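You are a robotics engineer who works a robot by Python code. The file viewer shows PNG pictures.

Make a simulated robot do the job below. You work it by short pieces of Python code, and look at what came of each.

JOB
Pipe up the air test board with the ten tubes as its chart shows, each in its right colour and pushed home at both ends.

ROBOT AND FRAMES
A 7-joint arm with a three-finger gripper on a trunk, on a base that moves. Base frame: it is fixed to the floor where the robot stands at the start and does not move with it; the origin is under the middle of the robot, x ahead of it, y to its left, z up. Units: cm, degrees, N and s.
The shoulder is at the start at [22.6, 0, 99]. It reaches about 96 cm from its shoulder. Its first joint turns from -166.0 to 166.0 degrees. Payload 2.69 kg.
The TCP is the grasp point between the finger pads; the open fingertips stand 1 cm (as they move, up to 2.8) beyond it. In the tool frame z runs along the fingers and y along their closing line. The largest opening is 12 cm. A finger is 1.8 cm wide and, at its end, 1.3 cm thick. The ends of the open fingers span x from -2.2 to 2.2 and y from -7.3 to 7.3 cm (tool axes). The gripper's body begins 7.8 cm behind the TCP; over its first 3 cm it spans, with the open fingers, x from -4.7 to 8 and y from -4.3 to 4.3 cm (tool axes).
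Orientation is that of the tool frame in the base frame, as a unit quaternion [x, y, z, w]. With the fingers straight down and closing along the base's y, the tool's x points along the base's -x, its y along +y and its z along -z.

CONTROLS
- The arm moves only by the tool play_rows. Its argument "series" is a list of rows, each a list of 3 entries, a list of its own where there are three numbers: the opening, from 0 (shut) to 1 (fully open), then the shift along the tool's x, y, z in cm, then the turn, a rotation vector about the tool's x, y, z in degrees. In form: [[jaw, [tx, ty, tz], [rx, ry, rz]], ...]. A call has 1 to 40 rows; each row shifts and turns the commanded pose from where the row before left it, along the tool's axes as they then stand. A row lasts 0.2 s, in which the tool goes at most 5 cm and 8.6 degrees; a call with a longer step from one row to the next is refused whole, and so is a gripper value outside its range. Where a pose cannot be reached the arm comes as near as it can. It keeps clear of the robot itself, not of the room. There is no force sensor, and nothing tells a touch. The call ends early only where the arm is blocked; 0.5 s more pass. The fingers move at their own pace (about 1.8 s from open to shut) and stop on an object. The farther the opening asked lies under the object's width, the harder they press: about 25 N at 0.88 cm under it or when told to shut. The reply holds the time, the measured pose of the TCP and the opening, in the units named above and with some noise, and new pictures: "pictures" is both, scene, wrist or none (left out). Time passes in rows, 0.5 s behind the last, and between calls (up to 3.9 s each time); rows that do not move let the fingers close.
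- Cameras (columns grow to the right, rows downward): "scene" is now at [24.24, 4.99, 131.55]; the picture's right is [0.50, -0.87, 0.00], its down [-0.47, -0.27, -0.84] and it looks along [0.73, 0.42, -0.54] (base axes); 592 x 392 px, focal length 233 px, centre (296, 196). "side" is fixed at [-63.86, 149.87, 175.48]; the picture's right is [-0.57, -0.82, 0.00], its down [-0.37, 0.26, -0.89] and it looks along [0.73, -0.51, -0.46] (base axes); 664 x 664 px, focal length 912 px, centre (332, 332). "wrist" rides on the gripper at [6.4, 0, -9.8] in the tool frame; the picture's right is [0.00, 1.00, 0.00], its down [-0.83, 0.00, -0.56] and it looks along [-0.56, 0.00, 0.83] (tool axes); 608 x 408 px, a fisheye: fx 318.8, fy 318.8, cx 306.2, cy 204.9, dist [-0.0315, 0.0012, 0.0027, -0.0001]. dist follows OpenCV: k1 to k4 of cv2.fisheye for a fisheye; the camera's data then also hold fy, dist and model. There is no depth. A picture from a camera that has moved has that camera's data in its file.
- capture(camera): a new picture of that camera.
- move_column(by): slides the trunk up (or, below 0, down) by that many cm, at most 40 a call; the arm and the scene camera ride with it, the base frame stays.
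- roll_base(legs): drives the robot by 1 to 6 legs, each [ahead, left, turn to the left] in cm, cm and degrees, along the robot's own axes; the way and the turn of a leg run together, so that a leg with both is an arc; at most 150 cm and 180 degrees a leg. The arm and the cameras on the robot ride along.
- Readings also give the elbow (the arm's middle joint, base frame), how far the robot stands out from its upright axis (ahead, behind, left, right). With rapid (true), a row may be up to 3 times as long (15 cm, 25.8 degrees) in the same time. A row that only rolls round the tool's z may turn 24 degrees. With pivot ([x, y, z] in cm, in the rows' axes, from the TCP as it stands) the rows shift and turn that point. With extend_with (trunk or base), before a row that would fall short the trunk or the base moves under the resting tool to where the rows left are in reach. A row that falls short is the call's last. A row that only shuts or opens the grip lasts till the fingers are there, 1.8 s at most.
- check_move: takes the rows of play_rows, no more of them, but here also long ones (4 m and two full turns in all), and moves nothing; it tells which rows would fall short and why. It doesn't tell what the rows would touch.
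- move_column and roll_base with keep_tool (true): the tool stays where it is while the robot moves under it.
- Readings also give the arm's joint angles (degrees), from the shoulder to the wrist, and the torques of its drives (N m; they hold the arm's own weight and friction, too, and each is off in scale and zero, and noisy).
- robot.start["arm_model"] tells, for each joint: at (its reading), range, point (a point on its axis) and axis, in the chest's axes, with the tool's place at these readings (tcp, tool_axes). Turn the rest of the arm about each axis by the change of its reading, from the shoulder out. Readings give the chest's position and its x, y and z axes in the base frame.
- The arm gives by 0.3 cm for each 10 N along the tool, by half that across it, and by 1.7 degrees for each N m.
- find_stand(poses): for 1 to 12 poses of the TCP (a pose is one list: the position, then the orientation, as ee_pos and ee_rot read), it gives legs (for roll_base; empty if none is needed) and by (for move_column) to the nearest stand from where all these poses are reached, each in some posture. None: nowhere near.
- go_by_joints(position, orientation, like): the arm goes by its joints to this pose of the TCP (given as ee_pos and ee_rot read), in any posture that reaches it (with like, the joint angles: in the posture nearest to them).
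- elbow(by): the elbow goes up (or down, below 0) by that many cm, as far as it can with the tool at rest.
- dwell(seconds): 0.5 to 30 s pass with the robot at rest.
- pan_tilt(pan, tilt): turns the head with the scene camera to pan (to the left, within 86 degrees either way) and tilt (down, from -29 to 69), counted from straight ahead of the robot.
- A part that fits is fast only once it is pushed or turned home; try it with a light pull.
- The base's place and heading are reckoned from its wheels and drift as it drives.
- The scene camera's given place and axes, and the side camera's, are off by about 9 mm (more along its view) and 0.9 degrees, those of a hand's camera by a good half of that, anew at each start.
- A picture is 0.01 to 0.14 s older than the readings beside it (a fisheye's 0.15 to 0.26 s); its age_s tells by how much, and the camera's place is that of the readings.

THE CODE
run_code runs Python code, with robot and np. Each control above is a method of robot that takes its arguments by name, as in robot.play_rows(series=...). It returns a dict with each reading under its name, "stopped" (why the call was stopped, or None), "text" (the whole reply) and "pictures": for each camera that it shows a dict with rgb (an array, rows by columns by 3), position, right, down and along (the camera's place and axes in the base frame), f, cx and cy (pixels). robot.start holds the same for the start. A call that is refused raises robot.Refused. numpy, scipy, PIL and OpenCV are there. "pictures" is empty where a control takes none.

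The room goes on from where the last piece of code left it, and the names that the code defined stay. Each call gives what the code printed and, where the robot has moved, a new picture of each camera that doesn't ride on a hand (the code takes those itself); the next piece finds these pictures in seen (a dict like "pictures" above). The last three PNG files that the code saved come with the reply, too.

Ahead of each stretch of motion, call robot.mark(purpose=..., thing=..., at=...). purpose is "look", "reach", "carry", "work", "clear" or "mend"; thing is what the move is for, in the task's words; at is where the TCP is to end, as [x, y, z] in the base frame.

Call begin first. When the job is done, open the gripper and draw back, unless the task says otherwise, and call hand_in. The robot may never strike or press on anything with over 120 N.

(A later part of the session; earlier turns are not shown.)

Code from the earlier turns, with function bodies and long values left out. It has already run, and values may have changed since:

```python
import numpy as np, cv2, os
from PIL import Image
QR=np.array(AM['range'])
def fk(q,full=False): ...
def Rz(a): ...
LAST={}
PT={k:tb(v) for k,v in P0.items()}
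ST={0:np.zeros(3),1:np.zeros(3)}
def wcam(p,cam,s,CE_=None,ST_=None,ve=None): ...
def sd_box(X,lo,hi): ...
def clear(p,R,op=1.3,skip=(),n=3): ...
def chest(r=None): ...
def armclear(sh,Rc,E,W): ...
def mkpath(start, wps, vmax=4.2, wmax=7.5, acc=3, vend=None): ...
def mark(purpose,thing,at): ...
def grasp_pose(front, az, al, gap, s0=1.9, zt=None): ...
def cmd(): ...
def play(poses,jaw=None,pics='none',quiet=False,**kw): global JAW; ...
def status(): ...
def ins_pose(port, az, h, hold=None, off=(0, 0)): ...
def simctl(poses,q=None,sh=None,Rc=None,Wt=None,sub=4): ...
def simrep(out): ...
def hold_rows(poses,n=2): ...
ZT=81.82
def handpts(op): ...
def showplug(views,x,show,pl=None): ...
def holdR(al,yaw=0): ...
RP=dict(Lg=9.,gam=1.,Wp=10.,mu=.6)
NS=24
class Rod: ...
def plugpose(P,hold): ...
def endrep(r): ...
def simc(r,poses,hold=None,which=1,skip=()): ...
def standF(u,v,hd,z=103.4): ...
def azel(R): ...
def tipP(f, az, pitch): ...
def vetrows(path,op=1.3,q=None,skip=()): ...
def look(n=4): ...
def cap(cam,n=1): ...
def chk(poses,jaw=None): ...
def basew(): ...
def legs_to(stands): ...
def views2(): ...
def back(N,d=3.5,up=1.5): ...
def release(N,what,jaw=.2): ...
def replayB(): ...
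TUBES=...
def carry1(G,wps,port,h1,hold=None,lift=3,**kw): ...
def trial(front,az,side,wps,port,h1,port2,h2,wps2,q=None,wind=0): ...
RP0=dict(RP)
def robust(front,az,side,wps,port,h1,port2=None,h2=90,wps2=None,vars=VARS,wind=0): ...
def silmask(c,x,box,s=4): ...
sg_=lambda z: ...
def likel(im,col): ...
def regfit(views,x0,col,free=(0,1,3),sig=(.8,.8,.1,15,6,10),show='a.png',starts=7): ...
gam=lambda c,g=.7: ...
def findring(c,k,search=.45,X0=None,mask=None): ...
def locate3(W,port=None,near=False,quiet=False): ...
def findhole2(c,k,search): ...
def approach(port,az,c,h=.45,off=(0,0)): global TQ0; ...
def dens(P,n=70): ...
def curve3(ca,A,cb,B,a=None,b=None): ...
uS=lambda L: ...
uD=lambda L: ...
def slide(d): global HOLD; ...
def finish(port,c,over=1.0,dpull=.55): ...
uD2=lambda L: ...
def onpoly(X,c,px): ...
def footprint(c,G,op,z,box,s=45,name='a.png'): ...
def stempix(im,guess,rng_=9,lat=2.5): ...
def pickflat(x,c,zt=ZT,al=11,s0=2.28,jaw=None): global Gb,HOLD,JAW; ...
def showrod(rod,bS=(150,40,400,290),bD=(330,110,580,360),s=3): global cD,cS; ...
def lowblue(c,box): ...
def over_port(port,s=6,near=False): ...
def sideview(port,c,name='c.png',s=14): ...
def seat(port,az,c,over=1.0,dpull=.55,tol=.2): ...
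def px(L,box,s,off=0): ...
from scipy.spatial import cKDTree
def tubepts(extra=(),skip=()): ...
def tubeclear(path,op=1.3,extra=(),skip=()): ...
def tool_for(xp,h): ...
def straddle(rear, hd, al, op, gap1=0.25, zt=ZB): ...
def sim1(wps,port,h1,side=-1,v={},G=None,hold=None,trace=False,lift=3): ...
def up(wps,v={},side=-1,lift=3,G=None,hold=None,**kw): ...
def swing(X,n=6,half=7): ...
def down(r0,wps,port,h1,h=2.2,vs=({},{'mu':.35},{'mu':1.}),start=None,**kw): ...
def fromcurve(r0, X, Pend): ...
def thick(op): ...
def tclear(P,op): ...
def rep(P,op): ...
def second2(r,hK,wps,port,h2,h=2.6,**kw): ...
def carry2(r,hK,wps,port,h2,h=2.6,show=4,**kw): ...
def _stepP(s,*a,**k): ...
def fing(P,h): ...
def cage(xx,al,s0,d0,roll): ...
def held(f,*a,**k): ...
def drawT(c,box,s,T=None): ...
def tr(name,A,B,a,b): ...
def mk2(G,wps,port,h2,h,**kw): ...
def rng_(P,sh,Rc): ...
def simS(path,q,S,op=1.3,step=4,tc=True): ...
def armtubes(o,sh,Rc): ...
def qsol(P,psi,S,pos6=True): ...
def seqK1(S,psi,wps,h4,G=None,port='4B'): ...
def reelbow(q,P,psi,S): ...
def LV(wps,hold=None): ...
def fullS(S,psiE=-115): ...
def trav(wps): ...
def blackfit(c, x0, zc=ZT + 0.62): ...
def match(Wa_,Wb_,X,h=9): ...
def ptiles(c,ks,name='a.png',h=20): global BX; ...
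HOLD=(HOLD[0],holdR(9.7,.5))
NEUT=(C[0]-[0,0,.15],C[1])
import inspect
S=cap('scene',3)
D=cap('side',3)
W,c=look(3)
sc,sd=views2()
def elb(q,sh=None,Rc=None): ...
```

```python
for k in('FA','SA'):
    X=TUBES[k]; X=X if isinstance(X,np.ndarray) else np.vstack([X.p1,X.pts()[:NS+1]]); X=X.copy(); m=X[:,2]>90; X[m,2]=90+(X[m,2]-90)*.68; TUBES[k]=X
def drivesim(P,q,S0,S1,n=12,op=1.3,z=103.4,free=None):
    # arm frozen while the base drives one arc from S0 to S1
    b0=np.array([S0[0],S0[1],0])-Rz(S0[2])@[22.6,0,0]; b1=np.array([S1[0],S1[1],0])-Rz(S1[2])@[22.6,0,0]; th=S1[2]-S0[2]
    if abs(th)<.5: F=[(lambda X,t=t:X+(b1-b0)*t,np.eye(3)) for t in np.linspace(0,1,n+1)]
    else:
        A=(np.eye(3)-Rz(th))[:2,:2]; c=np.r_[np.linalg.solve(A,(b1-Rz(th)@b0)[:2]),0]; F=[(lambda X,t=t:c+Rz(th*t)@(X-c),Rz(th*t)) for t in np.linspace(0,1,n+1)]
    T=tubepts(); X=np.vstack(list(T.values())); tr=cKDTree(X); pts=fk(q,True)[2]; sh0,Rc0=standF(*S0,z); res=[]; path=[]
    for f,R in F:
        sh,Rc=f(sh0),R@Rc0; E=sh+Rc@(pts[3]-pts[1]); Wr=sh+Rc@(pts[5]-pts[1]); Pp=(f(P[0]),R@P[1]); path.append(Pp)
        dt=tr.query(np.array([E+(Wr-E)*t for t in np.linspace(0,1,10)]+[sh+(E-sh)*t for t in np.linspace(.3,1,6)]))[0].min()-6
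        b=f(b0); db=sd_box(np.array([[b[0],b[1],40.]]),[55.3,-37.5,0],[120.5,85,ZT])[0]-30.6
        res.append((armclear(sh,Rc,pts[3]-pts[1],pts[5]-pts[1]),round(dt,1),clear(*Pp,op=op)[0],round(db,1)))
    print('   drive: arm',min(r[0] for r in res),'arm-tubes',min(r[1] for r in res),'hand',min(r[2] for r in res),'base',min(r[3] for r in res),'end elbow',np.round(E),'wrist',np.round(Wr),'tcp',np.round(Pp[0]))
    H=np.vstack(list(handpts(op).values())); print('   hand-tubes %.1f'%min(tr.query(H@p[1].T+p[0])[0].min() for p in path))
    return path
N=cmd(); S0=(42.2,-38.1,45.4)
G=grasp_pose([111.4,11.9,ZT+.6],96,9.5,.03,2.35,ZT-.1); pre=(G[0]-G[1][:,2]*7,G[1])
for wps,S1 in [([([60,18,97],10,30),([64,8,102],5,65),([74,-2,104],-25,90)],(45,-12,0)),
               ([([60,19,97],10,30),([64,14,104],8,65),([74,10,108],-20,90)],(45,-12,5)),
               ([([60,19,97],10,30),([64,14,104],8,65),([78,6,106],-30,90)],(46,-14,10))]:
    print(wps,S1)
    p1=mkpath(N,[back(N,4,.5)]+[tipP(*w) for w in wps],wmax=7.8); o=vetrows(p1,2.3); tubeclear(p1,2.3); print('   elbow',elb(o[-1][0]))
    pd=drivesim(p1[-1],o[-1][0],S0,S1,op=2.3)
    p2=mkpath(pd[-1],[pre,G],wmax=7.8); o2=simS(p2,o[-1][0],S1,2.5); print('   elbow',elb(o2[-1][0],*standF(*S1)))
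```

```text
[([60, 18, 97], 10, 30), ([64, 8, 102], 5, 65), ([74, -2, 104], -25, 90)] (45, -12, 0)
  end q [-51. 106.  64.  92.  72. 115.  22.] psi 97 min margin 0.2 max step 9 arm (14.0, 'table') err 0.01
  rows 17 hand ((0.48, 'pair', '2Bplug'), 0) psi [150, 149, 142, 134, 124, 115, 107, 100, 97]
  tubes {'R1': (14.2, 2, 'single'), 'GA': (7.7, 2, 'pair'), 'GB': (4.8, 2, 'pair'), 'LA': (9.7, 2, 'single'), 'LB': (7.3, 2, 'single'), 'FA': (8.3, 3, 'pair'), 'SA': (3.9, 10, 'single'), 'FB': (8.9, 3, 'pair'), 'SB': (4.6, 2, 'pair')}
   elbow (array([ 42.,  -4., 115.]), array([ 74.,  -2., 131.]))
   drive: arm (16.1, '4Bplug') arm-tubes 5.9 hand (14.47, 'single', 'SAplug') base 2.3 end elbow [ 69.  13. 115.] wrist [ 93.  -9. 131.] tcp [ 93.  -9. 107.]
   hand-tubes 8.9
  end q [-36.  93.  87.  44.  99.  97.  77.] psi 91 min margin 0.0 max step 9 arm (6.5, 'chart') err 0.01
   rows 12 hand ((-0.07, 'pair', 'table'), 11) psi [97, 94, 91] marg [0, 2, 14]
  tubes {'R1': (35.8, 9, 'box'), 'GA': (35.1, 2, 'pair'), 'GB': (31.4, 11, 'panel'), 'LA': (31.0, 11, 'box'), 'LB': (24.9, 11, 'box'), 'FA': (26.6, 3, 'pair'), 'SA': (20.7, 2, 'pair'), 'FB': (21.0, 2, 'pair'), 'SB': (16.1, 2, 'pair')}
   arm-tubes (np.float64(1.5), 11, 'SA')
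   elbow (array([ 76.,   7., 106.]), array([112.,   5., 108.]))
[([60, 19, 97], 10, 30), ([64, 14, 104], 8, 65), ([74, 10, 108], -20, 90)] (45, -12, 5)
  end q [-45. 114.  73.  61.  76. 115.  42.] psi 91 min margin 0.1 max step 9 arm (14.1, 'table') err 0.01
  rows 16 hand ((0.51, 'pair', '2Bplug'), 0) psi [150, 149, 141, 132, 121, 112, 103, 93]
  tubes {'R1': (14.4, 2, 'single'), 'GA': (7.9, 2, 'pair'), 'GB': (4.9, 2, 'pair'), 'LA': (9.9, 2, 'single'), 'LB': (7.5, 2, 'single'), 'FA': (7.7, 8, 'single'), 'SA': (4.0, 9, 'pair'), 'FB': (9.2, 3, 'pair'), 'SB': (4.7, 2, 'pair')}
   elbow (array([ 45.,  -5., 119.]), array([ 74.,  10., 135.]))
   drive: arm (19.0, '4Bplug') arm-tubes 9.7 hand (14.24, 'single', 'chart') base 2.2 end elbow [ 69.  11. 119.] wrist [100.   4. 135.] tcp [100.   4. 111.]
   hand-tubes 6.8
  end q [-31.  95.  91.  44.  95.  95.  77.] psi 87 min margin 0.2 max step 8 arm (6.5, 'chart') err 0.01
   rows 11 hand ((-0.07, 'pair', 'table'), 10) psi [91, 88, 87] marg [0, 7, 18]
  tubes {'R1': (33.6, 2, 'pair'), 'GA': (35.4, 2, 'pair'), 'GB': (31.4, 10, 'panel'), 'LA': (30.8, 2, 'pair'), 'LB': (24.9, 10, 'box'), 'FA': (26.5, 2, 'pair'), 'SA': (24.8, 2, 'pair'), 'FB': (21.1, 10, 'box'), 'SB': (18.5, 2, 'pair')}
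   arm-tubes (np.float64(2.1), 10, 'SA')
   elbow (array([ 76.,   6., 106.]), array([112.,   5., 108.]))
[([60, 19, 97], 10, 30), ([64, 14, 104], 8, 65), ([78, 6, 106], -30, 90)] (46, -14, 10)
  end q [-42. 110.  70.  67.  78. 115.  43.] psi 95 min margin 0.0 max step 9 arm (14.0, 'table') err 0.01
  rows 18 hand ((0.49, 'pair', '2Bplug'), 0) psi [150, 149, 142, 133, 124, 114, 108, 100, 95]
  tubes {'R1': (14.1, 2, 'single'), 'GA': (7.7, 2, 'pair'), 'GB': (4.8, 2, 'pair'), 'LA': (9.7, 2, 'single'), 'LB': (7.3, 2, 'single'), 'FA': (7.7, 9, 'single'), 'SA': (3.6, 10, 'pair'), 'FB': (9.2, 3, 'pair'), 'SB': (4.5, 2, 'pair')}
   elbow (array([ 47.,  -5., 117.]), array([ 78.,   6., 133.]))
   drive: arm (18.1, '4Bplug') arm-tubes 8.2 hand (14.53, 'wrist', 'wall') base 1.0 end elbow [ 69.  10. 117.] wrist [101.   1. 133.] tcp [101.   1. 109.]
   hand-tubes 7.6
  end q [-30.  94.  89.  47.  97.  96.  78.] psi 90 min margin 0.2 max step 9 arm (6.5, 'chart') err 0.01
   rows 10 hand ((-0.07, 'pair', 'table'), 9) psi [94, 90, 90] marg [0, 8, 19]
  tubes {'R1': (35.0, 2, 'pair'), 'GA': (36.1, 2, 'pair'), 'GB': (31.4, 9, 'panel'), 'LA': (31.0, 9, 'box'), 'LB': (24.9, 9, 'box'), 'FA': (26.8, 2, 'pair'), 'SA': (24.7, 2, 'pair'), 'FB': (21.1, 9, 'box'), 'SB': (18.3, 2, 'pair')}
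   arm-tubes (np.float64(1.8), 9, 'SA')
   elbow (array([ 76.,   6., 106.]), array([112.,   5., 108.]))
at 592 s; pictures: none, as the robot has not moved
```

```python
import time
HR=(np.array([-2.25,-.06,3.15]),holdR(9.6,.5))
N=cmd(); S1=(45,-12,5)
p1=mkpath(N,[back(N,4,.5)]+[tipP(*w) for w in [([60,19,97],10,30),([64,14,104],8,65),([74,10,108],-20,90)]],wmax=7.8); o=simctl(p1)
pd=drivesim(p1[-1],o[-1][0],S0,S1,op=2.3); o2=simctl(mkpath(pd[-1],[pre,G],wmax=7.8),o[-1][0],*standF(*S1)); qG=o2[-1][0]
r0=Rod(*plugpose(G,HR),1); print(np.round(r0.pts()[:NS+1:2]).astype(int).tolist(), endrep(r0))
for wps in [[([108,4,98],-78,70),([100,-2,116],-55,40),([92,0,132],-25,20),([88,4,142],-5,10)],
            [([107,4,98],-75,70),([99,-4,116],-45,40),([92,-2,132],-15,20),([90,4,142],10,10)]]:
    t=time.time(); r,p=up(wps,{'mu':.3},side=1,G=G,hold=HR,vmax=3.6,vend=12); o3=simS(p,qG,S1); print(elb(o3[-1][0],*standF(*S1)),np.round(r.pts()[:NS+1:3]).astype(int).tolist(),time.time()-t)
```

```text
drive: arm (19.0, '4Bplug') arm-tubes 9.7 hand (14.24, 'single', 'chart') base 2.2 end elbow [ 69.  11. 119.] wrist [100.   4. 135.] tcp [100.   4. 111.]
   hand-tubes 6.8
[[112, 9, 82], [112, 5, 82], [112, 2, 82], [113, -2, 83], [113, -6, 83], [113, -10, 83], [116, -12, 83], [118, -9, 83], [118, -5, 83], [118, -2, 83], [117, 2, 82], [116, 6, 82], [116, 9, 82]] free end front [115.5  12.2  82.5] az 97 el 0
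  free plug [[116, 9, 82], [116, 9, 82], [116, 9, 82], [116, 8, 83], [115, 4, 82], [114, 1, 83], [110, -6, 86], [105, -7, 90], [103, -4, 96], [101, -2, 101], [99, 1, 105], [98, 3, 108], [97, 4, 110], [97, 5, 111]]
  free end front [ 96.5   5.5 107.8] az 81 el 88 low 106.6
  end q [-87. 122.  30.  86.  72.  75. -20.] psi 112 min margin 1.5 max step 7 arm (6.7, 'chart') err 0.01
   rows 27 hand ((0.69, 'pair', 'table'), 0) psi [87, 92, 103, 112, 115, 114, 112] marg [20, 11, 10, 17, 13, 6, 2]
  tubes {'R1': (35.4, 2, 'box'), 'GA': (37.6, 2, 'links'), 'GB': (32.2, 2, 'panel'), 'LA': (32.0, 2, 'box'), 'LB': (25.9, 2, 'links'), 'FA': (28.6, 2, 'box'), 'SA': (27.5, 5, 'pair'), 'FB': (22.3, 2, 'links'), 'SB': (20.8, 5, 'pair')}
   arm-tubes (np.float64(2.4), 0, 'SA')
(array([ 46.,  17., 125.]), array([ 64.,   6., 155.])) [[89, 4, 146], [93, 4, 146], [96, 3, 142], [97, 1, 136], [98, -1, 131], [97, 2, 127], [97, 4, 122], [97, 5, 116], [97, 5, 111]] 1.6394760608673096
  free plug [[116, 9, 82], [116, 9, 82], [116, 9, 82], [116, 8, 83], [115, 6, 82], [114, 1, 83], [111, -5, 85], [106, -8, 88], [103, -6, 95], [101, -2, 100], [100, 1, 105], [99, 4, 108], [98, 5, 109], [98, 7, 110]]
  free end front [ 97.9   7.7 107.8] az 95 el 88 low 106.6
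  end q [-77. 124.  29.  88.  93.  87. -36.] psi 108 min margin 0.2 max step 8 arm (6.7, 'chart') err 0.01
   rows 28 hand ((0.67, 'pair', 'table'), 0) psi [87, 92, 102, 108, 108, 102, 106] marg [20, 11, 12, 17, 11, 2, 0]
  tubes {'R1': (35.4, 2, 'box'), 'GA': (37.5, 2, 'links'), 'GB': (32.1, 2, 'panel'), 'LA': (31.9, 2, 'box'), 'LB': (25.8, 2, 'links'), 'FA': (28.5, 2, 'box'), 'SA': (26.6, 6, 'pair'), 'FB': (22.3, 2, 'links'), 'SB': (20.1, 5, 'pair')}
   arm-tubes (np.float64(2.4), 0, 'SA')
(array([ 51.,  16., 126.]), array([ 66.,  -0., 155.])) [[91, 4, 146], [95, 5, 146], [98, 5, 142], [99, 4, 136], [101, 2, 131], [100, 4, 127], [99, 6, 122], [98, 7, 116], [98, 8, 111]] 1.5145645141601562
at 592 s; pictures: none, as the robot has not moved
```

```python
HOLD_old=HOLD; HOLD=HR
wpsU=[([107,4,98],-75,70),([99,-3,115],-45,40),([92,2,133],-5,15)]
rU,pU=up(wpsU,{'mu':.3},side=1,G=G,hold=HR,vmax=3.6,vend=12); o3=simS(pU,qG,S1); qU=o3[-1][0]
def trial(S2,wps,h1,vs=({'mu':.15},{'mu':.45})):
    pd=drivesim(pU[-1],qU,S1,S2); r=rU.copy(); r.log=[]; RP.update(RP0); simc(r,pd+[pd[-1]]*3,HR); print('   free end in drive',[np.round(X[NS]).astype(int).tolist() for X in r.log[::2]],'tip',np.round(plugpose(pd[-1],HR)[0]))
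    r1,p=down(r,wps,'AIR',h1,vs=vs,start=pd[-1],wmax=7.8,vmax=3.6); o=simS(p,qU,S2); print('   ',elb(o[-1][0],*standF(*S2))); return r1,p,o
for S2,wps,h1 in [((33,22,15),[([76,60,120],0,15),([72,60,106],-5,10),([68,52,96],-15,0)],-15),
                  ((30,32,10),[([78,60,120],-10,15),([74,60,106],-25,10),([69,52,96],-40,0)],-40)]:
    print(S2,h1); r1,p,o=trial(S2,wps,h1)
```

```text
free plug [[116, 9, 82], [116, 9, 82], [116, 9, 82], [116, 8, 82], [115, 6, 82], [115, 4, 82], [111, -3, 85], [106, -7, 88], [104, -4, 93], [103, -1, 97], [102, 1, 99], [101, 2, 101], [101, 3, 101]]
  free end front [100.5   3.4  98.4] az 149 el 88 low 97.2
  end q [-83. 117.  37.  97.  78.  73. -27.] psi 104 min margin 7.0 max step 8 arm (6.7, 'chart') err 0.01
   rows 25 hand ((0.68, 'pair', 'table'), 0) psi [87, 92, 102, 109, 108, 105, 104] marg [20, 11, 13, 18, 13, 9, 7]
  tubes {'R1': (35.4, 2, 'box'), 'GA': (37.6, 2, 'links'), 'GB': (32.2, 2, 'panel'), 'LA': (31.9, 2, 'box'), 'LB': (25.8, 2, 'links'), 'FA': (28.5, 2, 'box'), 'SA': (26.6, 6, 'pair'), 'FB': (22.3, 2, 'links'), 'SB': (20.1, 5, 'pair')}
   arm-tubes (np.float64(2.4), 0, 'SA')
(33, 22, 15) -15
   drive: arm (21.1, 'table') arm-tubes 19.7 hand (27.34, 'pair', 'wall') base 2.2 end elbow [ 31.  53. 122.] wrist [ 54.  42. 148.] tcp [ 75.  44. 138.]
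   hand-tubes 26.3
   free end in drive [[101, 3, 101], [99, 10, 101], [97, 17, 101], [94, 25, 101], [92, 32, 101], [89, 39, 101], [86, 46, 101], [85, 47, 101]] tip [ 77.  44. 134.]
   {'mu': 0.15} free end front [78.6 62.3 82.6] az 91 el 0 (3.07, 'cam', 'OUTplug') (93, -49) apex [85. 41. 92.] leg [80. 52. 85.]
   {'mu': 0.45} free end front [81.5 62.8 82.6] az 77 el 0 (3.45, 'cam', 'OUTplug') (93, -52) apex [85. 41. 92.] leg [81. 53. 85.]
  end q [-122.   27.   71.  138.   87.   73.   32.] psi 154 min margin 7.7 max step 7 arm (13.9, 'table') err 0.02
   rows 20 hand ((3.75, 'pair', 'AIR'), 19) psi [105, 117, 124, 134, 147] marg [8, 19, 36, 30, 15]
  tubes {'R1': (7.9, 19, 'pair'), 'GA': (9.1, 19, 'pair'), 'GB': (11.6, 19, 'pair'), 'LA': (14.7, 19, 'pair'), 'LB': (14.7, 19, 'pair'), 'FA': (22.2, 19, 'pair'), 'SA': (21.5, 19, 'pair'), 'FB': (33.4, 19, 'pair'), 'SB': (21.3, 19, 'pair')}
   arm-tubes (np.float64(23.9), 19, 'GA')
    (array([22., 36., 72.]), array([42., 53., 97.]))
(30, 32, 10) -40
   drive: arm (21.1, 'table') arm-tubes 19.7 hand (27.34, 'pair', 'wall') base 2.2 end elbow [ 30.  63. 122.] wrist [ 53.  50. 148.] tcp [ 74.  50. 138.]
   hand-tubes 26.4
   free end in drive [[101, 3, 101], [99, 11, 101], [96, 19, 101], [93, 27, 101], [90, 35, 101], [88, 44, 101], [85, 52, 101], [84, 52, 101]] tip [ 76.  50. 134.]
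   {'mu': 0.15} free end front [80.7 60.8 82.4] az 83 el 0 (1.68, 'cam', 'OUTplug') (70, -56) apex [85. 40. 94.] leg [81. 51. 86.]
   {'mu': 0.45} free end front [83.6 57.7 82.4] az 72 el 0 (0.95, 'cam', 'OUTplug') (64, -58) apex [84. 38. 96.] leg [82. 49. 86.]
  end q [-108.   30.   66.  132.   75.   79.   39.] psi 153 min margin 7.8 max step 7 arm (10.6, 'table') err 0.01
   rows 19 hand ((3.75, 'pair', 'AIR'), 18) psi [105, 115, 127, 140, 150] marg [8, 22, 39, 32, 18]
  tubes {'R1': (8.3, 18, 'pair'), 'GA': (9.2, 18, 'pair'), 'GB': (12.0, 18, 'pair'), 'LA': (15.0, 18, 'pair'), 'LB': (14.9, 18, 'pair'), 'FA': (22.4, 18, 'pair'), 'SA': (21.8, 18, 'pair'), 'FB': (33.5, 18, 'pair'), 'SB': (21.6, 18, 'pair')}
   arm-tubes (np.float64(27.8), 18, 'GA')
    (array([24., 50., 73.]), array([47., 63., 97.]))
at 592 s; pictures: none, as the robot has not moved
```

```python
def trial(S2,wps,h1,vs=({'mu':.15},{'mu':.45}),arm=True):
    pd=drivesim(pU[-1],qU,S1,S2) if arm else quiet_(drivesim,pU[-1],qU,S1,S2); r=rU.copy(); r.log=[]; RP.update(RP0); simc(r,pd+[pd[-1]]*3,HR)
    r1,p=down(r,wps,'AIR',h1,vs=vs,start=pd[-1],wmax=7.8,vmax=3.6); print('   shape',np.round(r1.pts()[:NS+1:3]).astype(int).tolist())
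    o=simctl(p,qU,*standF(*S2)); simrep(o); return r1,p,o
import io,contextlib
def quiet_(f,*a,**k):
    with contextlib.redirect_stdout(io.StringIO()): return f(*a,**k)
RES={}
for i,(S2,wps,h1) in enumerate([((33,22,15),[([70,68,122],10,15),([66,70,108],10,15),([65,58,98],0,5)],-10),
                  ((33,22,15),[([66,66,122],25,15),([64,66,108],30,15),([64,56,98],15,5)],0),
                  ((28,15,15),[([66,62,122],35,15),([65,62,108],45,15),([65,54,98],30,5)],15),
                  ((30,32,10),[([70,70,122],10,15),([66,72,108],0,15),([65,60,98],-20,5)],-35)]):
    print(S2,h1); RES[i]=trial(S2,wps,h1,arm=False)
```

```text
(33, 22, 15) -10
   {'mu': 0.15} free end front [72.5 70.1 82.5] az 108 el -0 (11.69, 'cam', 'OUTplug') (69, 2) apex [84. 49. 84.] leg [76. 61. 82.]
   {'mu': 0.45} free end front [75.9 71.7 82.5] az 97 el -0 (12.35, 'cam', 'OUTplug') (66, 7) apex [84. 49. 84.] leg [78. 62. 82.]
   shape [[67, 46, 90], [71, 47, 93], [76, 48, 91], [81, 48, 88], [84, 49, 84], [82, 53, 82], [78, 58, 82], [76, 62, 82], [73, 67, 83]]
  end q [-128.   27.   77.  141.   92.   69.   28.] psi 153 min margin 5.6 max step 6 arm (14.4, 'table') err 0.01
(33, 22, 15) 0
   {'mu': 0.15} free end front [69.1 68.  82.5] az 121 el -0 (10.88, 'cam', 'blk') (66, -9) apex [84. 49. 84.] leg [75. 60. 82.]
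   {'mu': 0.45} free end front [72.4 70.4 82.6] az 110 el -0 (11.94, 'cam', 'OUTplug') (62, -3) apex [84. 49. 84.] leg [77. 61. 82.]
   shape [[67, 46, 90], [71, 47, 93], [76, 48, 91], [81, 48, 88], [84, 49, 84], [81, 53, 82], [77, 57, 82], [74, 61, 82], [71, 66, 83]]
  end q [-136.   40.   91.  147.  103.   51.   16.] psi 139 min margin 0.0 max step 9 arm (15.5, 'table') err 0.97
(28, 15, 15) 15
   {'mu': 0.15} free end front [68.1 67.2 82.6] az 127 el -0 (10.63, 'cam', 'OUTplug') (59, -19) apex [84. 49. 84.] leg [75. 59. 82.]
   {'mu': 0.45} free end front [71.  69.2 82.6] az 116 el -0 (11.22, 'cam', 'OUTplug') (59, -15) apex [84. 49. 84.] leg [76. 60. 82.]
   shape [[67, 46, 90], [71, 47, 93], [76, 48, 91], [81, 48, 87], [84, 49, 84], [81, 53, 82], [77, 57, 82], [73, 61, 82], [70, 65, 83]]
  end q [-120.   69.   96.  144.  154.   33.  -45.] psi 109 min margin 2.4 max step 8 arm (17.4, 'table') err 0.01
(30, 32, 10) -35
   {'mu': 0.15} free end front [71.8 69.7 82.5] az 107 el -0 (11.39, 'cam', 'blk') (81, 17) apex [84. 49. 84.] leg [76. 60. 82.]
   {'mu': 0.45} free end front [76.9 72.  82.5] az 92 el -0 (12.46, 'cam', 'OUTplug') (76, 27) apex [84. 49. 84.] leg [78. 62. 82.]
   shape [[67, 46, 90], [71, 46, 93], [77, 47, 91], [81, 48, 88], [84, 49, 84], [81, 53, 82], [78, 57, 82], [75, 62, 82], [73, 67, 83]]
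  end q [-115.   30.   72.  136.   79.   75.   36.] psi 151 min margin 7.3 max step 6 arm (11.6, 'table') err 0.01
at 592 s; pictures: none, as the robot has not moved
```

```python
def topplot(logs,name='a.png',box=(50,110,20,88),s=8):
    ims=[]
    for log in logs:
        im=np.full(((box[1]-box[0])*s,(box[3]-box[2])*s,3),255,np.uint8); P=lambda X:np.int32(np.round(np.c_[(box[3]-X[:,1])*s,(box[1]-X[:,0])*s]))
        for R_,col in[((59.9,92,-2,50),(200,200,200)),((55.4,120,-37,84.8),(0,150,100)),((78.4,89.6,44.5,47.75),(100,100,100)),((98.4,118,16.5,58.7),(150,150,0))]:
            cv2.polylines(im,[P(np.array([[R_[0],R_[2]],[R_[1],R_[2]],[R_[1],R_[3]],[R_[0],R_[3]]],float))],True,col,1)
        for k,X in tubepts().items(): cv2.polylines(im,[P(X)],False,(170,170,255),1)
        for k in('AIR','IN','OUT','P'): cv2.circle(im,tuple(int(t) for t in P(PT[k][None])[0]),6,(0,0,0),1)
        for i,X in enumerate(log):
            t=i/max(1,len(log)-1); cv2.polylines(im,[P(X[:NS+1])],False,(int(255*t),int(200*(1-t)),0),2 if i==len(log)-1 else 1,cv2.LINE_AA)
        ims.append(im)
    Image.fromarray(np.hstack(ims)).save(name)
RES={}
for i,(S2,wps,h1) in enumerate([((33,22,15),[([70,68,122],10,15),([66,70,108],10,15),([65,58,98],0,5)],-10),
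                  ((33,22,15),[([66,72,122],20,15),([61,74,110],25,15),([62,60,102],15,5)],-5),
                  ((25,3,30),[([68,58,124],45,15),([64,64,108],55,15),([65,54,98],45,5)],35)]):
    print(S2,h1); RES[i]=trial(S2,wps,h1,arm=False,vs=({'mu':.3},))
topplot([RES[i][0].log[::2]+[RES[i][0].pts()] for i in RES])
```

```text
(33, 22, 15) -10
   {'mu': 0.3} free end front [74.4 71.  82.5] az 102 el -0 (12.06, 'cam', 'OUTplug') (68, 5) apex [84. 49. 84.] leg [77. 61. 82.]
   shape [[67, 46, 90], [71, 47, 93], [76, 48, 91], [81, 48, 88], [84, 49, 84], [82, 53, 82], [79, 58, 82], [77, 63, 82], [75, 68, 83]]
  end q [-128.   27.   77.  141.   92.   69.   28.] psi 153 min margin 5.6 max step 6 arm (14.4, 'table') err 0.01
(33, 22, 15) -5
   {'mu': 0.3} free end front [71.  71.  82.5] az 112 el -0 (12.68, 'cam', 'blk') (64, 3) apex [84. 50. 83.] leg [76. 62. 82.]
   shape [[67, 46, 90], [71, 47, 93], [76, 48, 91], [81, 49, 87], [84, 50, 83], [81, 54, 82], [78, 59, 82], [75, 63, 82], [72, 68, 83]]
  end q [-134.   34.   86.  145.   97.   60.   23.] psi 145 min margin 0.9 max step 7 arm (15.2, 'table') err 0.02
(25, 3, 30) 35
   {'mu': 0.3} free end front [84.7 31.4 87.6] az -23 el 77 (-3.63, 'wrist', 'chart') (-173, 23) apex [69. 36. 96.] leg [81. 33. 97.]
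   shape [[67, 46, 90], [71, 46, 94], [75, 43, 95], [73, 38, 94], [69, 36, 96], [72, 35, 99], [77, 33, 99], [82, 33, 95], [84, 32, 90]]
  end q [-89.  45.  79. 132. 164.  54. -33.] psi 135 min margin 0.0 max step 22 arm (12.8, 'table') err 0.02
at 592 s; pictures: a.png
```

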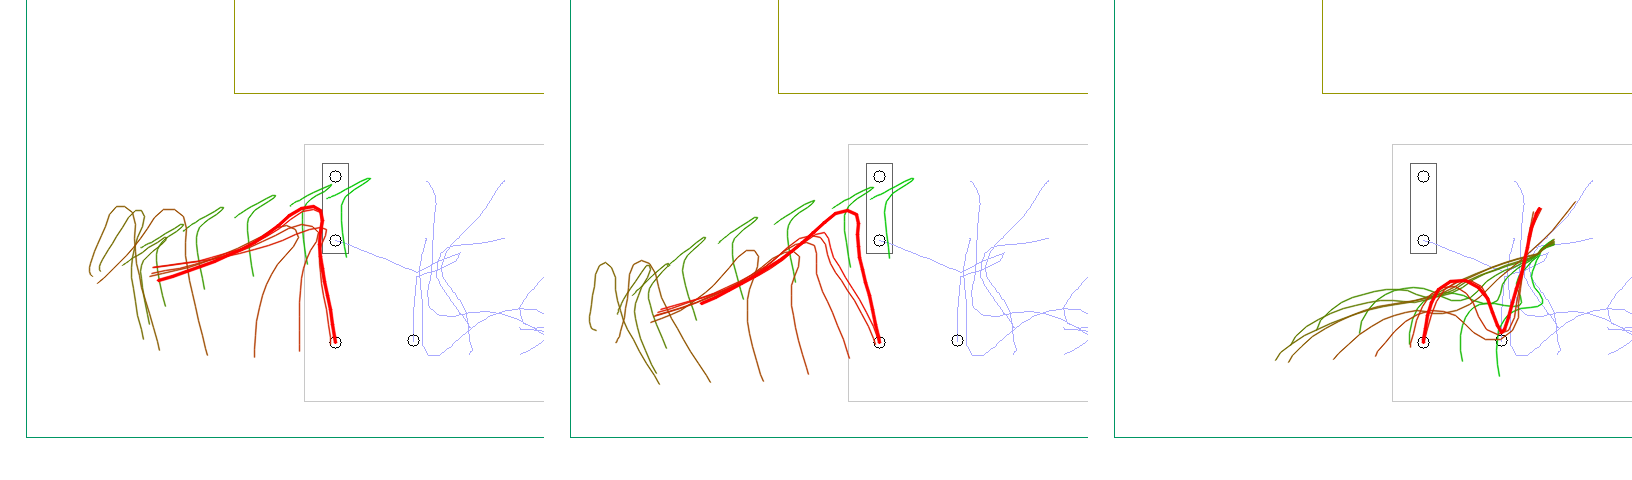

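```python
def second(r1,qA,S2,h1,h2=-80,verbose=True):
    sh,Rc=standF(*S2); p,R=r1.end(); az,el=azel(R); G2=grasp_pose(p,az,9.5,.03,2.35,ZT-.1); pre2=(G2[0]-G2[1][:,2]*7,G2[1]); NA=ins_pose('AIR',h1,-1.5); hp=az-180
    pa=mkpath(NA,[back(NA,4,.5),tipP([64,56,97],(h1+hp)/2,40),pre2,G2],wmax=7.8); oa=simctl(pa,qA,sh,Rc); simrep(oa)
    L=(G2[0]-G2[1][:,2]*2+[0,0,2],G2[1]); pb=mkpath(G2,[L]+LV([([78,66,95],h2,55),([86,54,96],h2,15)],HOLD)+[ins_pose('IN',h2,2.4),ins_pose('IN',h2,-1.5)],wmax=7.8); ob=simctl(pb,oa[-1][0],sh,Rc); simrep(ob)
    print('   IN clear',clear(*pb[-1],n=3),elb(ob[-1][0],sh,Rc)); return G2,pb
for S2,wps,h1 in [((36,24,20),[([68,70,122],10,15),([63,74,110],5,15),([64,61,101],-15,5)],-30),
                  ((34,27,10),[([68,70,122],10,15),([63,74,110],5,15),([64,61,101],-15,5)],-35),
                  ((34,27,0),[([68,70,122],10,15),([63,74,110],5,15),([64,61,101],-15,5)],-40),
                  ((38,20,10),[([68,70,122],10,15),([63,74,110],5,15),([64,61,101],-15,5)],-25)]:
    print(S2,h1); r1,p,o=trial(S2,wps,h1,arm=False,vs=({'mu':.3},)); print('   ',elb(o[-1][0],*standF(*S2)),[round(x[2]) for x in o[::3]]); second(r1,o[-1][0],S2,h1)
```

```text
(36, 24, 20) -30
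   {'mu': 0.3} free end front [73.  70.3 82.5] az 104 el -0 (11.68, 'cam', 'OUTplug') (79, 16) apex [84. 49. 84.] leg [76. 61. 82.]
   shape [[67, 46, 90], [71, 46, 93], [77, 47, 91], [81, 48, 88], [84, 49, 84], [81, 53, 82], [78, 57, 82], [76, 62, 82], [74, 68, 83]]
  end q [-109.   27.   60.  130.   73.   86.   40.] psi 156 min margin 7.6 max step 5 arm (11.6, 'table') err 0.02
    (array([27., 40., 72.]), array([45., 59., 97.])) [8, 15, 24, 35, 38, 36, 25, 18]
  end q [-70.  85.  78.  91. 104. 104.  79.] psi 102 min margin 0.0 max step 11 arm (10.1, 'table') err 0.01
  end q [-50.  72.  71.  52.  35. 102.  89.] psi 115 min margin 0.1 max step 8 arm (5.9, 'table') err 0.01
   IN clear [(0.05, 'pair', 'IN'), (0.85, 'pair', 'knob'), (1.5, 'pair', 'reg')] (array([51., 55., 94.]), array([83., 72., 94.]))
(34, 27, 10) -35
   {'mu': 0.3} free end front [72.8 70.2 82.5] az 104 el -0 (11.64, 'cam', 'OUTplug') (80, 19) apex [84. 49. 84.] leg [76. 61. 82.]
   shape [[67, 46, 90], [71, 46, 93], [77, 47, 91], [81, 48, 88], [84, 49, 84], [81, 53, 82], [78, 57, 82], [75, 62, 82], [74, 67, 83]]
  end q [-114.   27.   60.  131.   73.   86.   39.] psi 156 min margin 7.4 max step 6 arm (11.0, 'table') err 0.02
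    (array([27., 44., 72.]), array([46., 61., 97.])) [7, 12, 21, 31, 39, 35, 24, 18, 16]
  end q [-78.  85.  78.  93. 104. 105.  74.] psi 102 min margin 0.3 max step 11 arm (9.3, 'table') err 0.02
  end q [-55.  66.  58.  55.  46. 102.  83.] psi 129 min margin 0.1 max step 7 arm (3.1, 'table') err 0.02
   IN clear [(0.05, 'pair', 'IN'), (0.85, 'pair', 'knob'), (1.5, 'pair', 'reg')] (array([51., 56., 91.]), array([83., 72., 94.]))
(34, 27, 0) -40
   {'mu': 0.3} free end front [72.9 70.2 82.5] az 103 el -0 (11.62, 'cam', 'OUTplug') (81, 22) apex [84. 49. 84.] leg [76. 61. 82.]
   shape [[67, 46, 90], [71, 46, 93], [77, 47, 91], [81, 48, 88], [84, 49, 84], [81, 53, 82], [78, 57, 82], [75, 62, 82], [74, 67, 83]]
  end q [-117.   28.   55.  127.   70.   90.   41.] psi 157 min margin 7.3 max step 6 arm (9.9, 'table') err 0.01
    (array([28., 45., 73.]), array([47., 63., 97.])) [7, 11, 17, 25, 36, 36, 31, 23, 20]
  end q [-88.  85.  78.  93. 104. 105.  75.] psi 102 min margin 0.1 max step 11 arm (8.2, 'table') err 0.02
  end q [-65.  66.  58.  55.  46. 102.  83.] psi 129 min margin 0.0 max step 7 arm (3.1, 'table') err 0.02
   IN clear [(0.05, 'pair', 'IN'), (0.85, 'pair', 'knob'), (1.5, 'pair', 'reg')] (array([51., 56., 91.]), array([83., 72., 94.]))
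(38, 20, 10) -25
   {'mu': 0.3} free end front [73.6 70.8 82.5] az 102 el -0 (11.95, 'cam', 'OUTplug') (75, 14) apex [84. 49. 84.] leg [77. 61. 82.]
   shape [[67, 46, 90], [71, 46, 93], [77, 47, 91], [81, 48, 88], [84, 49, 84], [81, 53, 82], [78, 58, 82], [76, 63, 82], [74, 68, 83]]
  end q [-116.   25.   51.  128.   74.   90.   40.] psi 160 min margin 7.4 max step 5 arm (11.6, 'table') err 0.02
    (array([30., 36., 72.]), array([44., 57., 97.])) [7, 12, 19, 26, 35, 33, 31, 29, 22]
  end q [-82.  87.  79.  85. 104. 101.  87.] psi 101 min margin 0.1 max step 11 arm (10.4, 'table') err 0.01
  end q [-59.  91. 114.  44.  -4. 104. 109.] psi 67 min margin 0.1 max step 26 arm (7.7, 'table') err 0.73
   IN clear [(0.05, 'pair', 'IN'), (0.85, 'pair', 'knob'), (1.5, 'pair', 'reg')] (array([ 54.,  52., 103.]), array([83., 72., 94.]))
at 592 s; pictures: none, as the robot has not moved
```

```python
RES={}
for i,(S2,wps,h1) in enumerate([((25,38,5),[([68,70,122],5,15),([63,74,110],0,15),([64,61,101],-25,5)],-48),
                  ((27,33,10),[([68,70,122],5,15),([63,74,110],5,15),([64,61,101],-15,5)],-40),
                  ((29,30,15),[([68,70,122],10,15),([63,74,110],10,15),([64,61,101],-10,5)],-35)]):
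    print(S2,h1); RES[i]=r1,p,o=trial(S2,wps,h1,arm=True,vs=({'mu':.3},)); print('   ',elb(o[-1][0],*standF(*S2)),[round(x[2]) for x in o[::3]]); second(r1,o[-1][0],S2,h1,-82)
topplot([RES[i][0].log[::2]+[RES[i][0].pts()] for i in RES])
```

```text
(25, 38, 5) -48
   drive: arm (21.1, 'table') arm-tubes 19.7 hand (27.34, 'pair', 'wall') base 2.2 end elbow [ 28.  69. 122.] wrist [ 49.  54. 148.] tcp [ 70.  52. 138.]
   hand-tubes 26.1
   {'mu': 0.3} free end front [72.8 70.2 82.5] az 102 el -0 (11.59, 'cam', 'OUTplug') (83, 27) apex [84. 49. 84.] leg [76. 61. 82.]
   shape [[67, 46, 90], [71, 46, 93], [76, 47, 91], [81, 48, 88], [84, 49, 84], [81, 53, 82], [78, 57, 82], [75, 62, 82], [73, 67, 83]]
  end q [-102.   36.   70.  129.   75.   70.   40.] psi 146 min margin 7.4 max step 6 arm (9.6, 'table') err 0.01
    (array([22., 60., 75.]), array([50., 65., 97.])) [7, 13, 23, 35, 27, 20, 17, 18]
  end q [-68.  91.  84.  91.  97. 101.  61.] psi 93 min margin 7.9 max step 10 arm (7.6, 'table') err 0.01
  end q [-43.  67.  52.  47.  51.  96.  83.] psi 133 min margin 5.8 max step 6 arm (4.0, 'table') err 0.01
   IN clear [(0.05, 'pair', 'IN'), (0.87, 'pair', 'knob'), (1.5, 'pair', 'reg')] (array([50., 62., 91.]), array([84., 72., 94.]))
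(27, 33, 10) -40
   drive: arm (21.1, 'table') arm-tubes 19.7 hand (27.34, 'pair', 'wall') base 2.2 end elbow [ 27.  64. 122.] wrist [ 50.  51. 148.] tcp [ 71.  51. 138.]
   hand-tubes 26.2
   {'mu': 0.3} free end front [72.8 70.2 82.5] az 103 el -0 (11.62, 'cam', 'OUTplug') (81, 22) apex [84. 49. 84.] leg [76. 61. 82.]
   shape [[67, 46, 90], [71, 46, 93], [76, 47, 91], [81, 48, 88], [84, 49, 84], [81, 53, 82], [78, 57, 82], [75, 62, 82], [73, 67, 83]]
  end q [-106.   35.   70.  131.   76.   71.   39.] psi 146 min margin 7.6 max step 6 arm (11.1, 'table') err 0.02
    (array([20., 54., 75.]), array([47., 63., 97.])) [8, 14, 24, 37, 30, 19, 15, 16]
  end q [-67.  91.  84.  88.  98. 100.  67.] psi 94 min margin 7.5 max step 11 arm (9.4, 'table') err 0.02
  end q [-41.  69.  52.  42.  51. 102.  86.] psi 132 min margin 1.7 max step 7 arm (4.9, 'table') err 0.01
   IN clear [(0.05, 'pair', 'IN'), (0.87, 'pair', 'knob'), (1.5, 'pair', 'reg')] (array([51., 58., 92.]), array([84., 72., 94.]))
(29, 30, 15) -35
   drive: arm (21.1, 'table') arm-tubes 19.7 hand (27.34, 'pair', 'wall') base 2.2 end elbow [ 27.  61. 122.] wrist [ 50.  50. 148.] tcp [ 71.  52. 138.]
   hand-tubes 26.3
   {'mu': 0.3} free end front [72.8 70.2 82.5] az 104 el -0 (11.64, 'cam', 'OUTplug') (80, 19) apex [84. 49. 84.] leg [76. 61. 82.]
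   shape [[67, 46, 90], [71, 46, 93], [77, 47, 91], [81, 48, 88], [84, 49, 84], [81, 53, 82], [78, 57, 82], [75, 62, 82], [73, 67, 83]]
  end q [-108.   35.   72.  132.   76.   71.   39.] psi 146 min margin 7.5 max step 6 arm (12.0, 'table') err 0.02
    (array([20., 50., 75.]), array([46., 61., 97.])) [8, 14, 24, 36, 30, 19, 14, 15]
  end q [-66.  91.  84.  88.  98.  99.  70.] psi 93 min margin 7.5 max step 10 arm (10.5, 'table') err 0.02
  end q [-40.  71.  59.  41.  44. 103.  88.] psi 125 min margin 0.1 max step 8 arm (5.8, 'table') err 0.02
   IN clear [(0.05, 'pair', 'IN'), (0.87, 'pair', 'knob'), (1.5, 'pair', 'reg')] (array([51., 57., 94.]), array([84., 72., 94.]))
at 592 s; pictures: a.png
```

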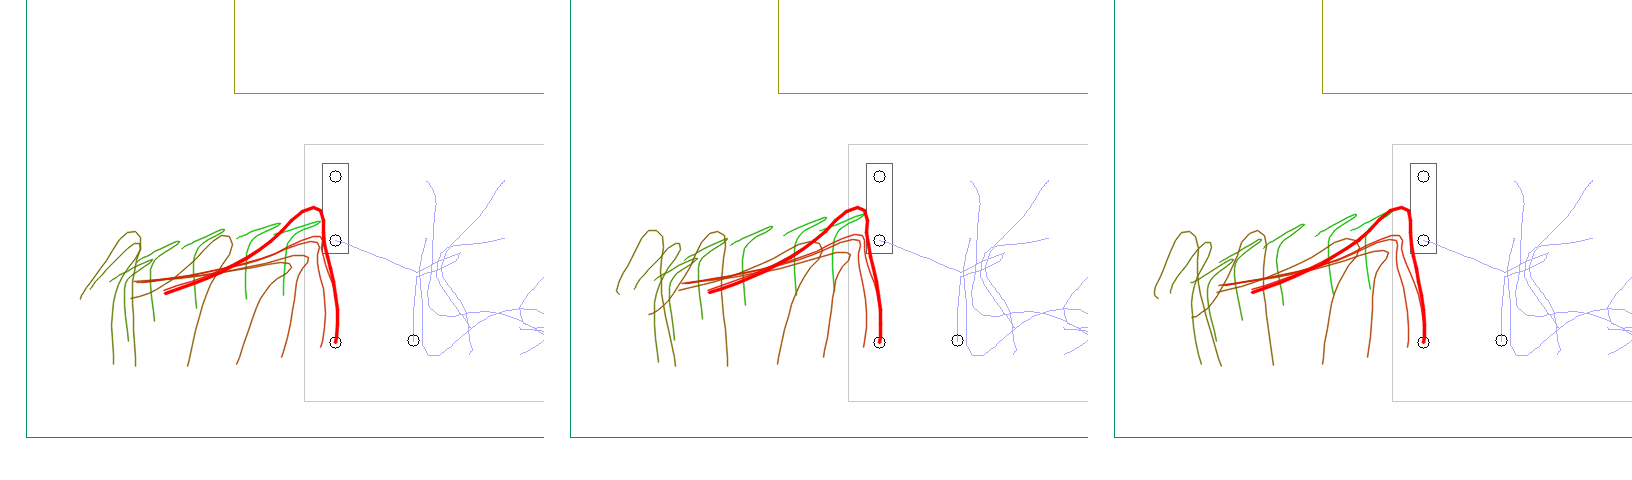

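```python
HOLD=HR
print([ (k,v) for k,v in LAST.items() if 'stand' in k or 'elbow' in k])
N=cmd(); S1=(44.5,-14,5)
p1=mkpath(N,[back(N,4,.5)]+[tipP(*w) for w in [([59.5,19.5,97],10,30),([63,14,104],8,65),([74,10,108],-20,90)]],wmax=7.8); o=vetrows(p1,2.3); tubeclear(p1,2.3); print(chk(hold_rows(p1),.22))
pd=drivesim(p1[-1],o[-1][0],S0,S1,op=2.3); o2=simS(mkpath(pd[-1],[pre,G],wmax=7.8),o[-1][0],S1,2.5); print(elb(o2[-1][0],*standF(*S1)))
print(legs_to([S1]))
print([clear(*P,op=2.3)[0] for P in p1[:6]])
```

```text
[('elbow', [35.26, -4.83, 80.07]), ('stands out', [84.3, 30.6, 47.5, 30.6])]
  end q [-45. 114.  74.  61.  75. 115.  42.] psi 91 min margin 0.5 max step 8 arm (14.1, 'table') err 0.01
  rows 16 hand ((0.52, 'pair', '2Bplug'), 0) psi [150, 149, 141, 132, 122, 112, 102, 92]
  tubes {'R1': (14.4, 2, 'single'), 'GA': (8.1, 2, 'pair'), 'GB': (5.2, 2, 'pair'), 'LA': (10.0, 2, 'single'), 'LB': (7.6, 2, 'single'), 'FA': (8.3, 8, 'single'), 'SA': (4.4, 9, 'pair'), 'FB': (9.6, 2, 'pair'), 'SB': (4.9, 2, 'pair')}
every row is in reach
   drive: arm (19.4, 'table') arm-tubes 10.6 hand (15.36, 'wrist', 'wall') base 2.7 end elbow [ 68.   9. 119.] wrist [100.   2. 135.] tcp [100.   2. 111.]
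   hand-tubes 6.8
  end q [-30.  95.  92.  38.  95.  94.  81.] psi 86 min margin 0.6 max step 9 arm (6.9, 'chart') err 0.01
   rows 11 hand ((-0.07, 'pair', 'table'), 10) psi [90, 87, 86] marg [1, 7, 19]
  tubes {'R1': (34.4, 2, 'pair'), 'GA': (35.7, 2, 'pair'), 'GB': (31.4, 10, 'panel'), 'LA': (31.0, 10, 'box'), 'LB': (24.9, 10, 'box'), 'FA': (26.7, 2, 'pair'), 'SA': (24.5, 2, 'pair'), 'FB': (21.1, 10, 'box'), 'SB': (18.4, 2, 'pair')}
   arm-tubes (np.float64(3.2), 10, 'SA')
(array([ 76.,   4., 106.]), array([112.,   5., 108.]))
[[12.7, 37.0, -40.4]]
[(0.52, 'pair', '2Bplug'), (1.74, 'pair', 'valve2'), (4.0, 'pair', 'valve3'), (6.03, 'pair', '3Bplug'), (7.89, 'pair', '3Bplug'), (9.52, 'pair', '3Bplug')]
at 592 s; pictures: scene, side
```

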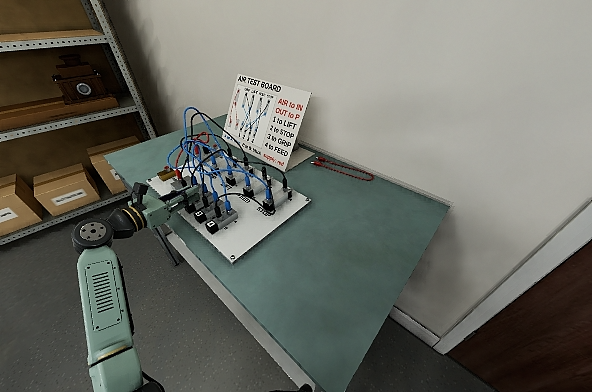

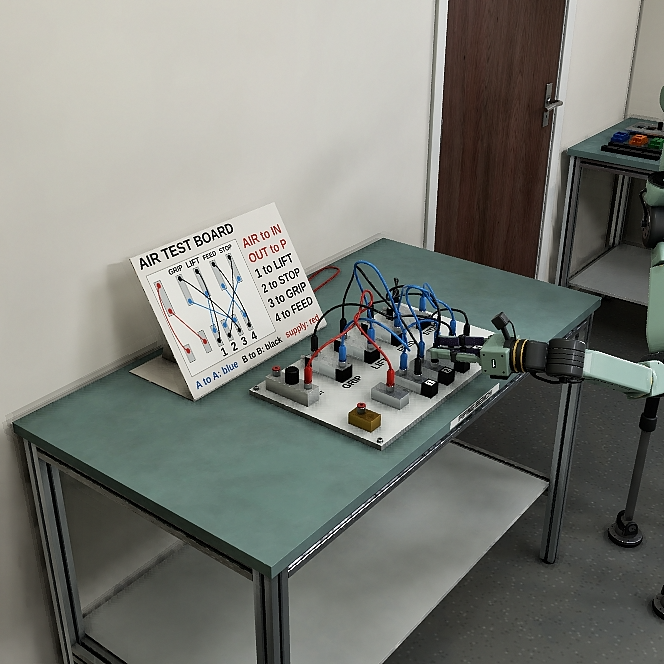

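```python
mark('reach','red tube (for AIR to IN)',pre[0])
play(p1,.22); print(elb(np.array(LAST['joint angles'])))
pd=drivesim(cmd(),np.array(LAST['joint angles']),S0,S1,op=2.6); o2=simS(mkpath(pd[-1],[pre,G],wmax=7.8),np.array(LAST['joint angles']),S1,2.5); print(elb(o2[-1][0],*standF(*S1)))
```

```text
t 595.9 tcp [ 74.05   9.83 111.17] err [ 0.05 -0.08  0.02] rot err [-0.12 -0.11  0.25] open 2.6 
   q [-44.4, 112.6, 72.0, 60.8, 77.4, 115.9, 42.6] psi 93 cz 103.57 tq [-0.04, 18.76, -8.55, -0.63, 0.1, -0.13, -0.21]
(array([ 46.,  -5., 118.]), array([ 74.,  10., 135.]))
   drive: arm (19.3, 'table') arm-tubes 10.0 hand (15.36, 'wrist', 'wall') base 2.7 end elbow [ 68.   9. 118.] wrist [100.   2. 135.] tcp [100.   2. 111.]
   hand-tubes 6.8
  end q [-30.  95.  91.  38.  96.  94.  81.] psi 87 min margin 0.0 max step 9 arm (6.9, 'chart') err 0.01
   rows 11 hand ((-0.07, 'pair', 'table'), 10) psi [92, 88, 87] marg [0, 7, 19]
  tubes {'R1': (34.4, 2, 'pair'), 'GA': (35.7, 2, 'pair'), 'GB': (31.4, 10, 'panel'), 'LA': (31.0, 10, 'box'), 'LB': (24.9, 10, 'box'), 'FA': (26.7, 2, 'pair'), 'SA': (24.5, 2, 'pair'), 'FB': (21.1, 10, 'box'), 'SB': (18.4, 2, 'pair')}
   arm-tubes (np.float64(3.1), 10, 'SA')
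(array([ 76.,   4., 106.]), array([112.,   5., 108.]))
at 596 s; pictures: scene, side
```

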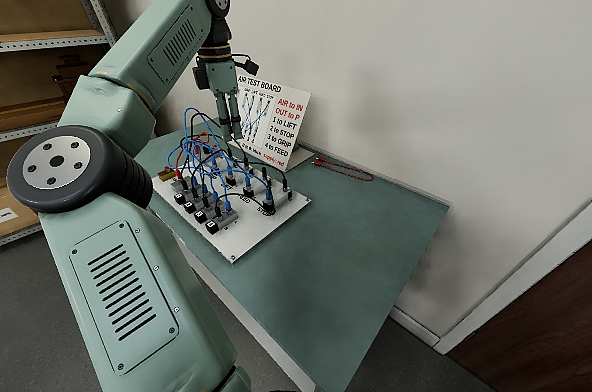

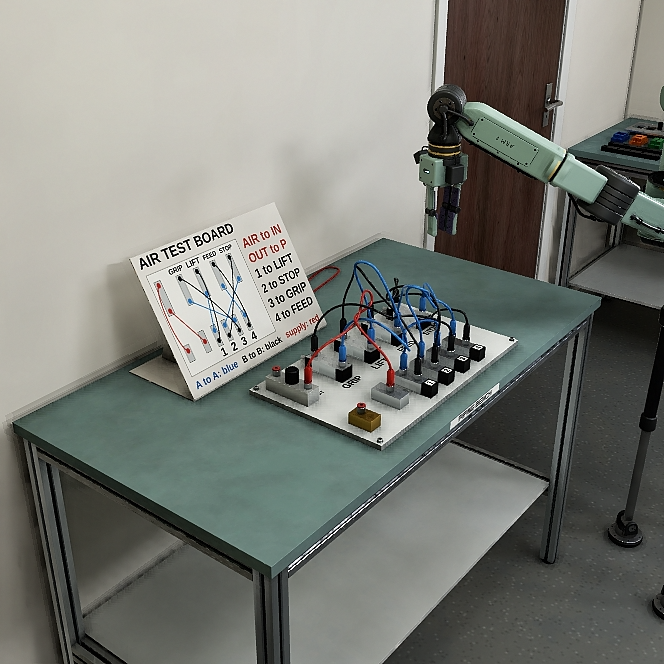

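```python
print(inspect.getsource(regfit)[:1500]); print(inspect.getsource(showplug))
W,c=look(3); Image.fromarray(gam(c)['rgb']).resize((1216,816),Image.BICUBIC).save('a.png')
scM=wcam(cap('scene',5),'scene',max(ST)); Image.fromarray(gam(scM)['rgb']).crop((300,140,390,195)).resize((1080,660),Image.BICUBIC).save('b.png')
```

```text
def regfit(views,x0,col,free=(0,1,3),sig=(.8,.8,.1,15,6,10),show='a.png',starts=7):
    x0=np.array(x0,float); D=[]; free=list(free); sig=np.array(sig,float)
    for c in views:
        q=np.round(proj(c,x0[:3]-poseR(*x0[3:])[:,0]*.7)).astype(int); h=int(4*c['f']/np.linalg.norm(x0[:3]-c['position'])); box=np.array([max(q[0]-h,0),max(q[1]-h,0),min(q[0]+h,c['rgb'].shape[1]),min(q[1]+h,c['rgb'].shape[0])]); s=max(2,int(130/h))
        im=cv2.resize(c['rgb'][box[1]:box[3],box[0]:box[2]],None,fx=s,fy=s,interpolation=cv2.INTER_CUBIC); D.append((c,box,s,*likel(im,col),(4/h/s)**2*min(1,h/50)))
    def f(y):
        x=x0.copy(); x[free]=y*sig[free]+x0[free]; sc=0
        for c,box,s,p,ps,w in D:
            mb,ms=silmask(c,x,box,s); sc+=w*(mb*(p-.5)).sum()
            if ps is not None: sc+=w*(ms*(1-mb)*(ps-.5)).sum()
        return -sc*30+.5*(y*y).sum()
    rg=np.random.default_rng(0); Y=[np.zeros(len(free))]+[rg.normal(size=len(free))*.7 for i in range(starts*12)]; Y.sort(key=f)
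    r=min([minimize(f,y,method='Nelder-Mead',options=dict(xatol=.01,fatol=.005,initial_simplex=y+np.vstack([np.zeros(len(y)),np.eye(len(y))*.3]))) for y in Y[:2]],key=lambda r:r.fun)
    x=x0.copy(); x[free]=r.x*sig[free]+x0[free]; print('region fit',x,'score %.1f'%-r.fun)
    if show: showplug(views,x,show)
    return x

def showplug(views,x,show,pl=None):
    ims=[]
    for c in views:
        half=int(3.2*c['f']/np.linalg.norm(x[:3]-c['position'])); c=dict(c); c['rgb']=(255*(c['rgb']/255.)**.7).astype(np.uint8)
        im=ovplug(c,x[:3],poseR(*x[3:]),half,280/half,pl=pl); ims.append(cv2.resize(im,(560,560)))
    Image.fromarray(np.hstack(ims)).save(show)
at 596 s; pictures: a.png, b.png
```

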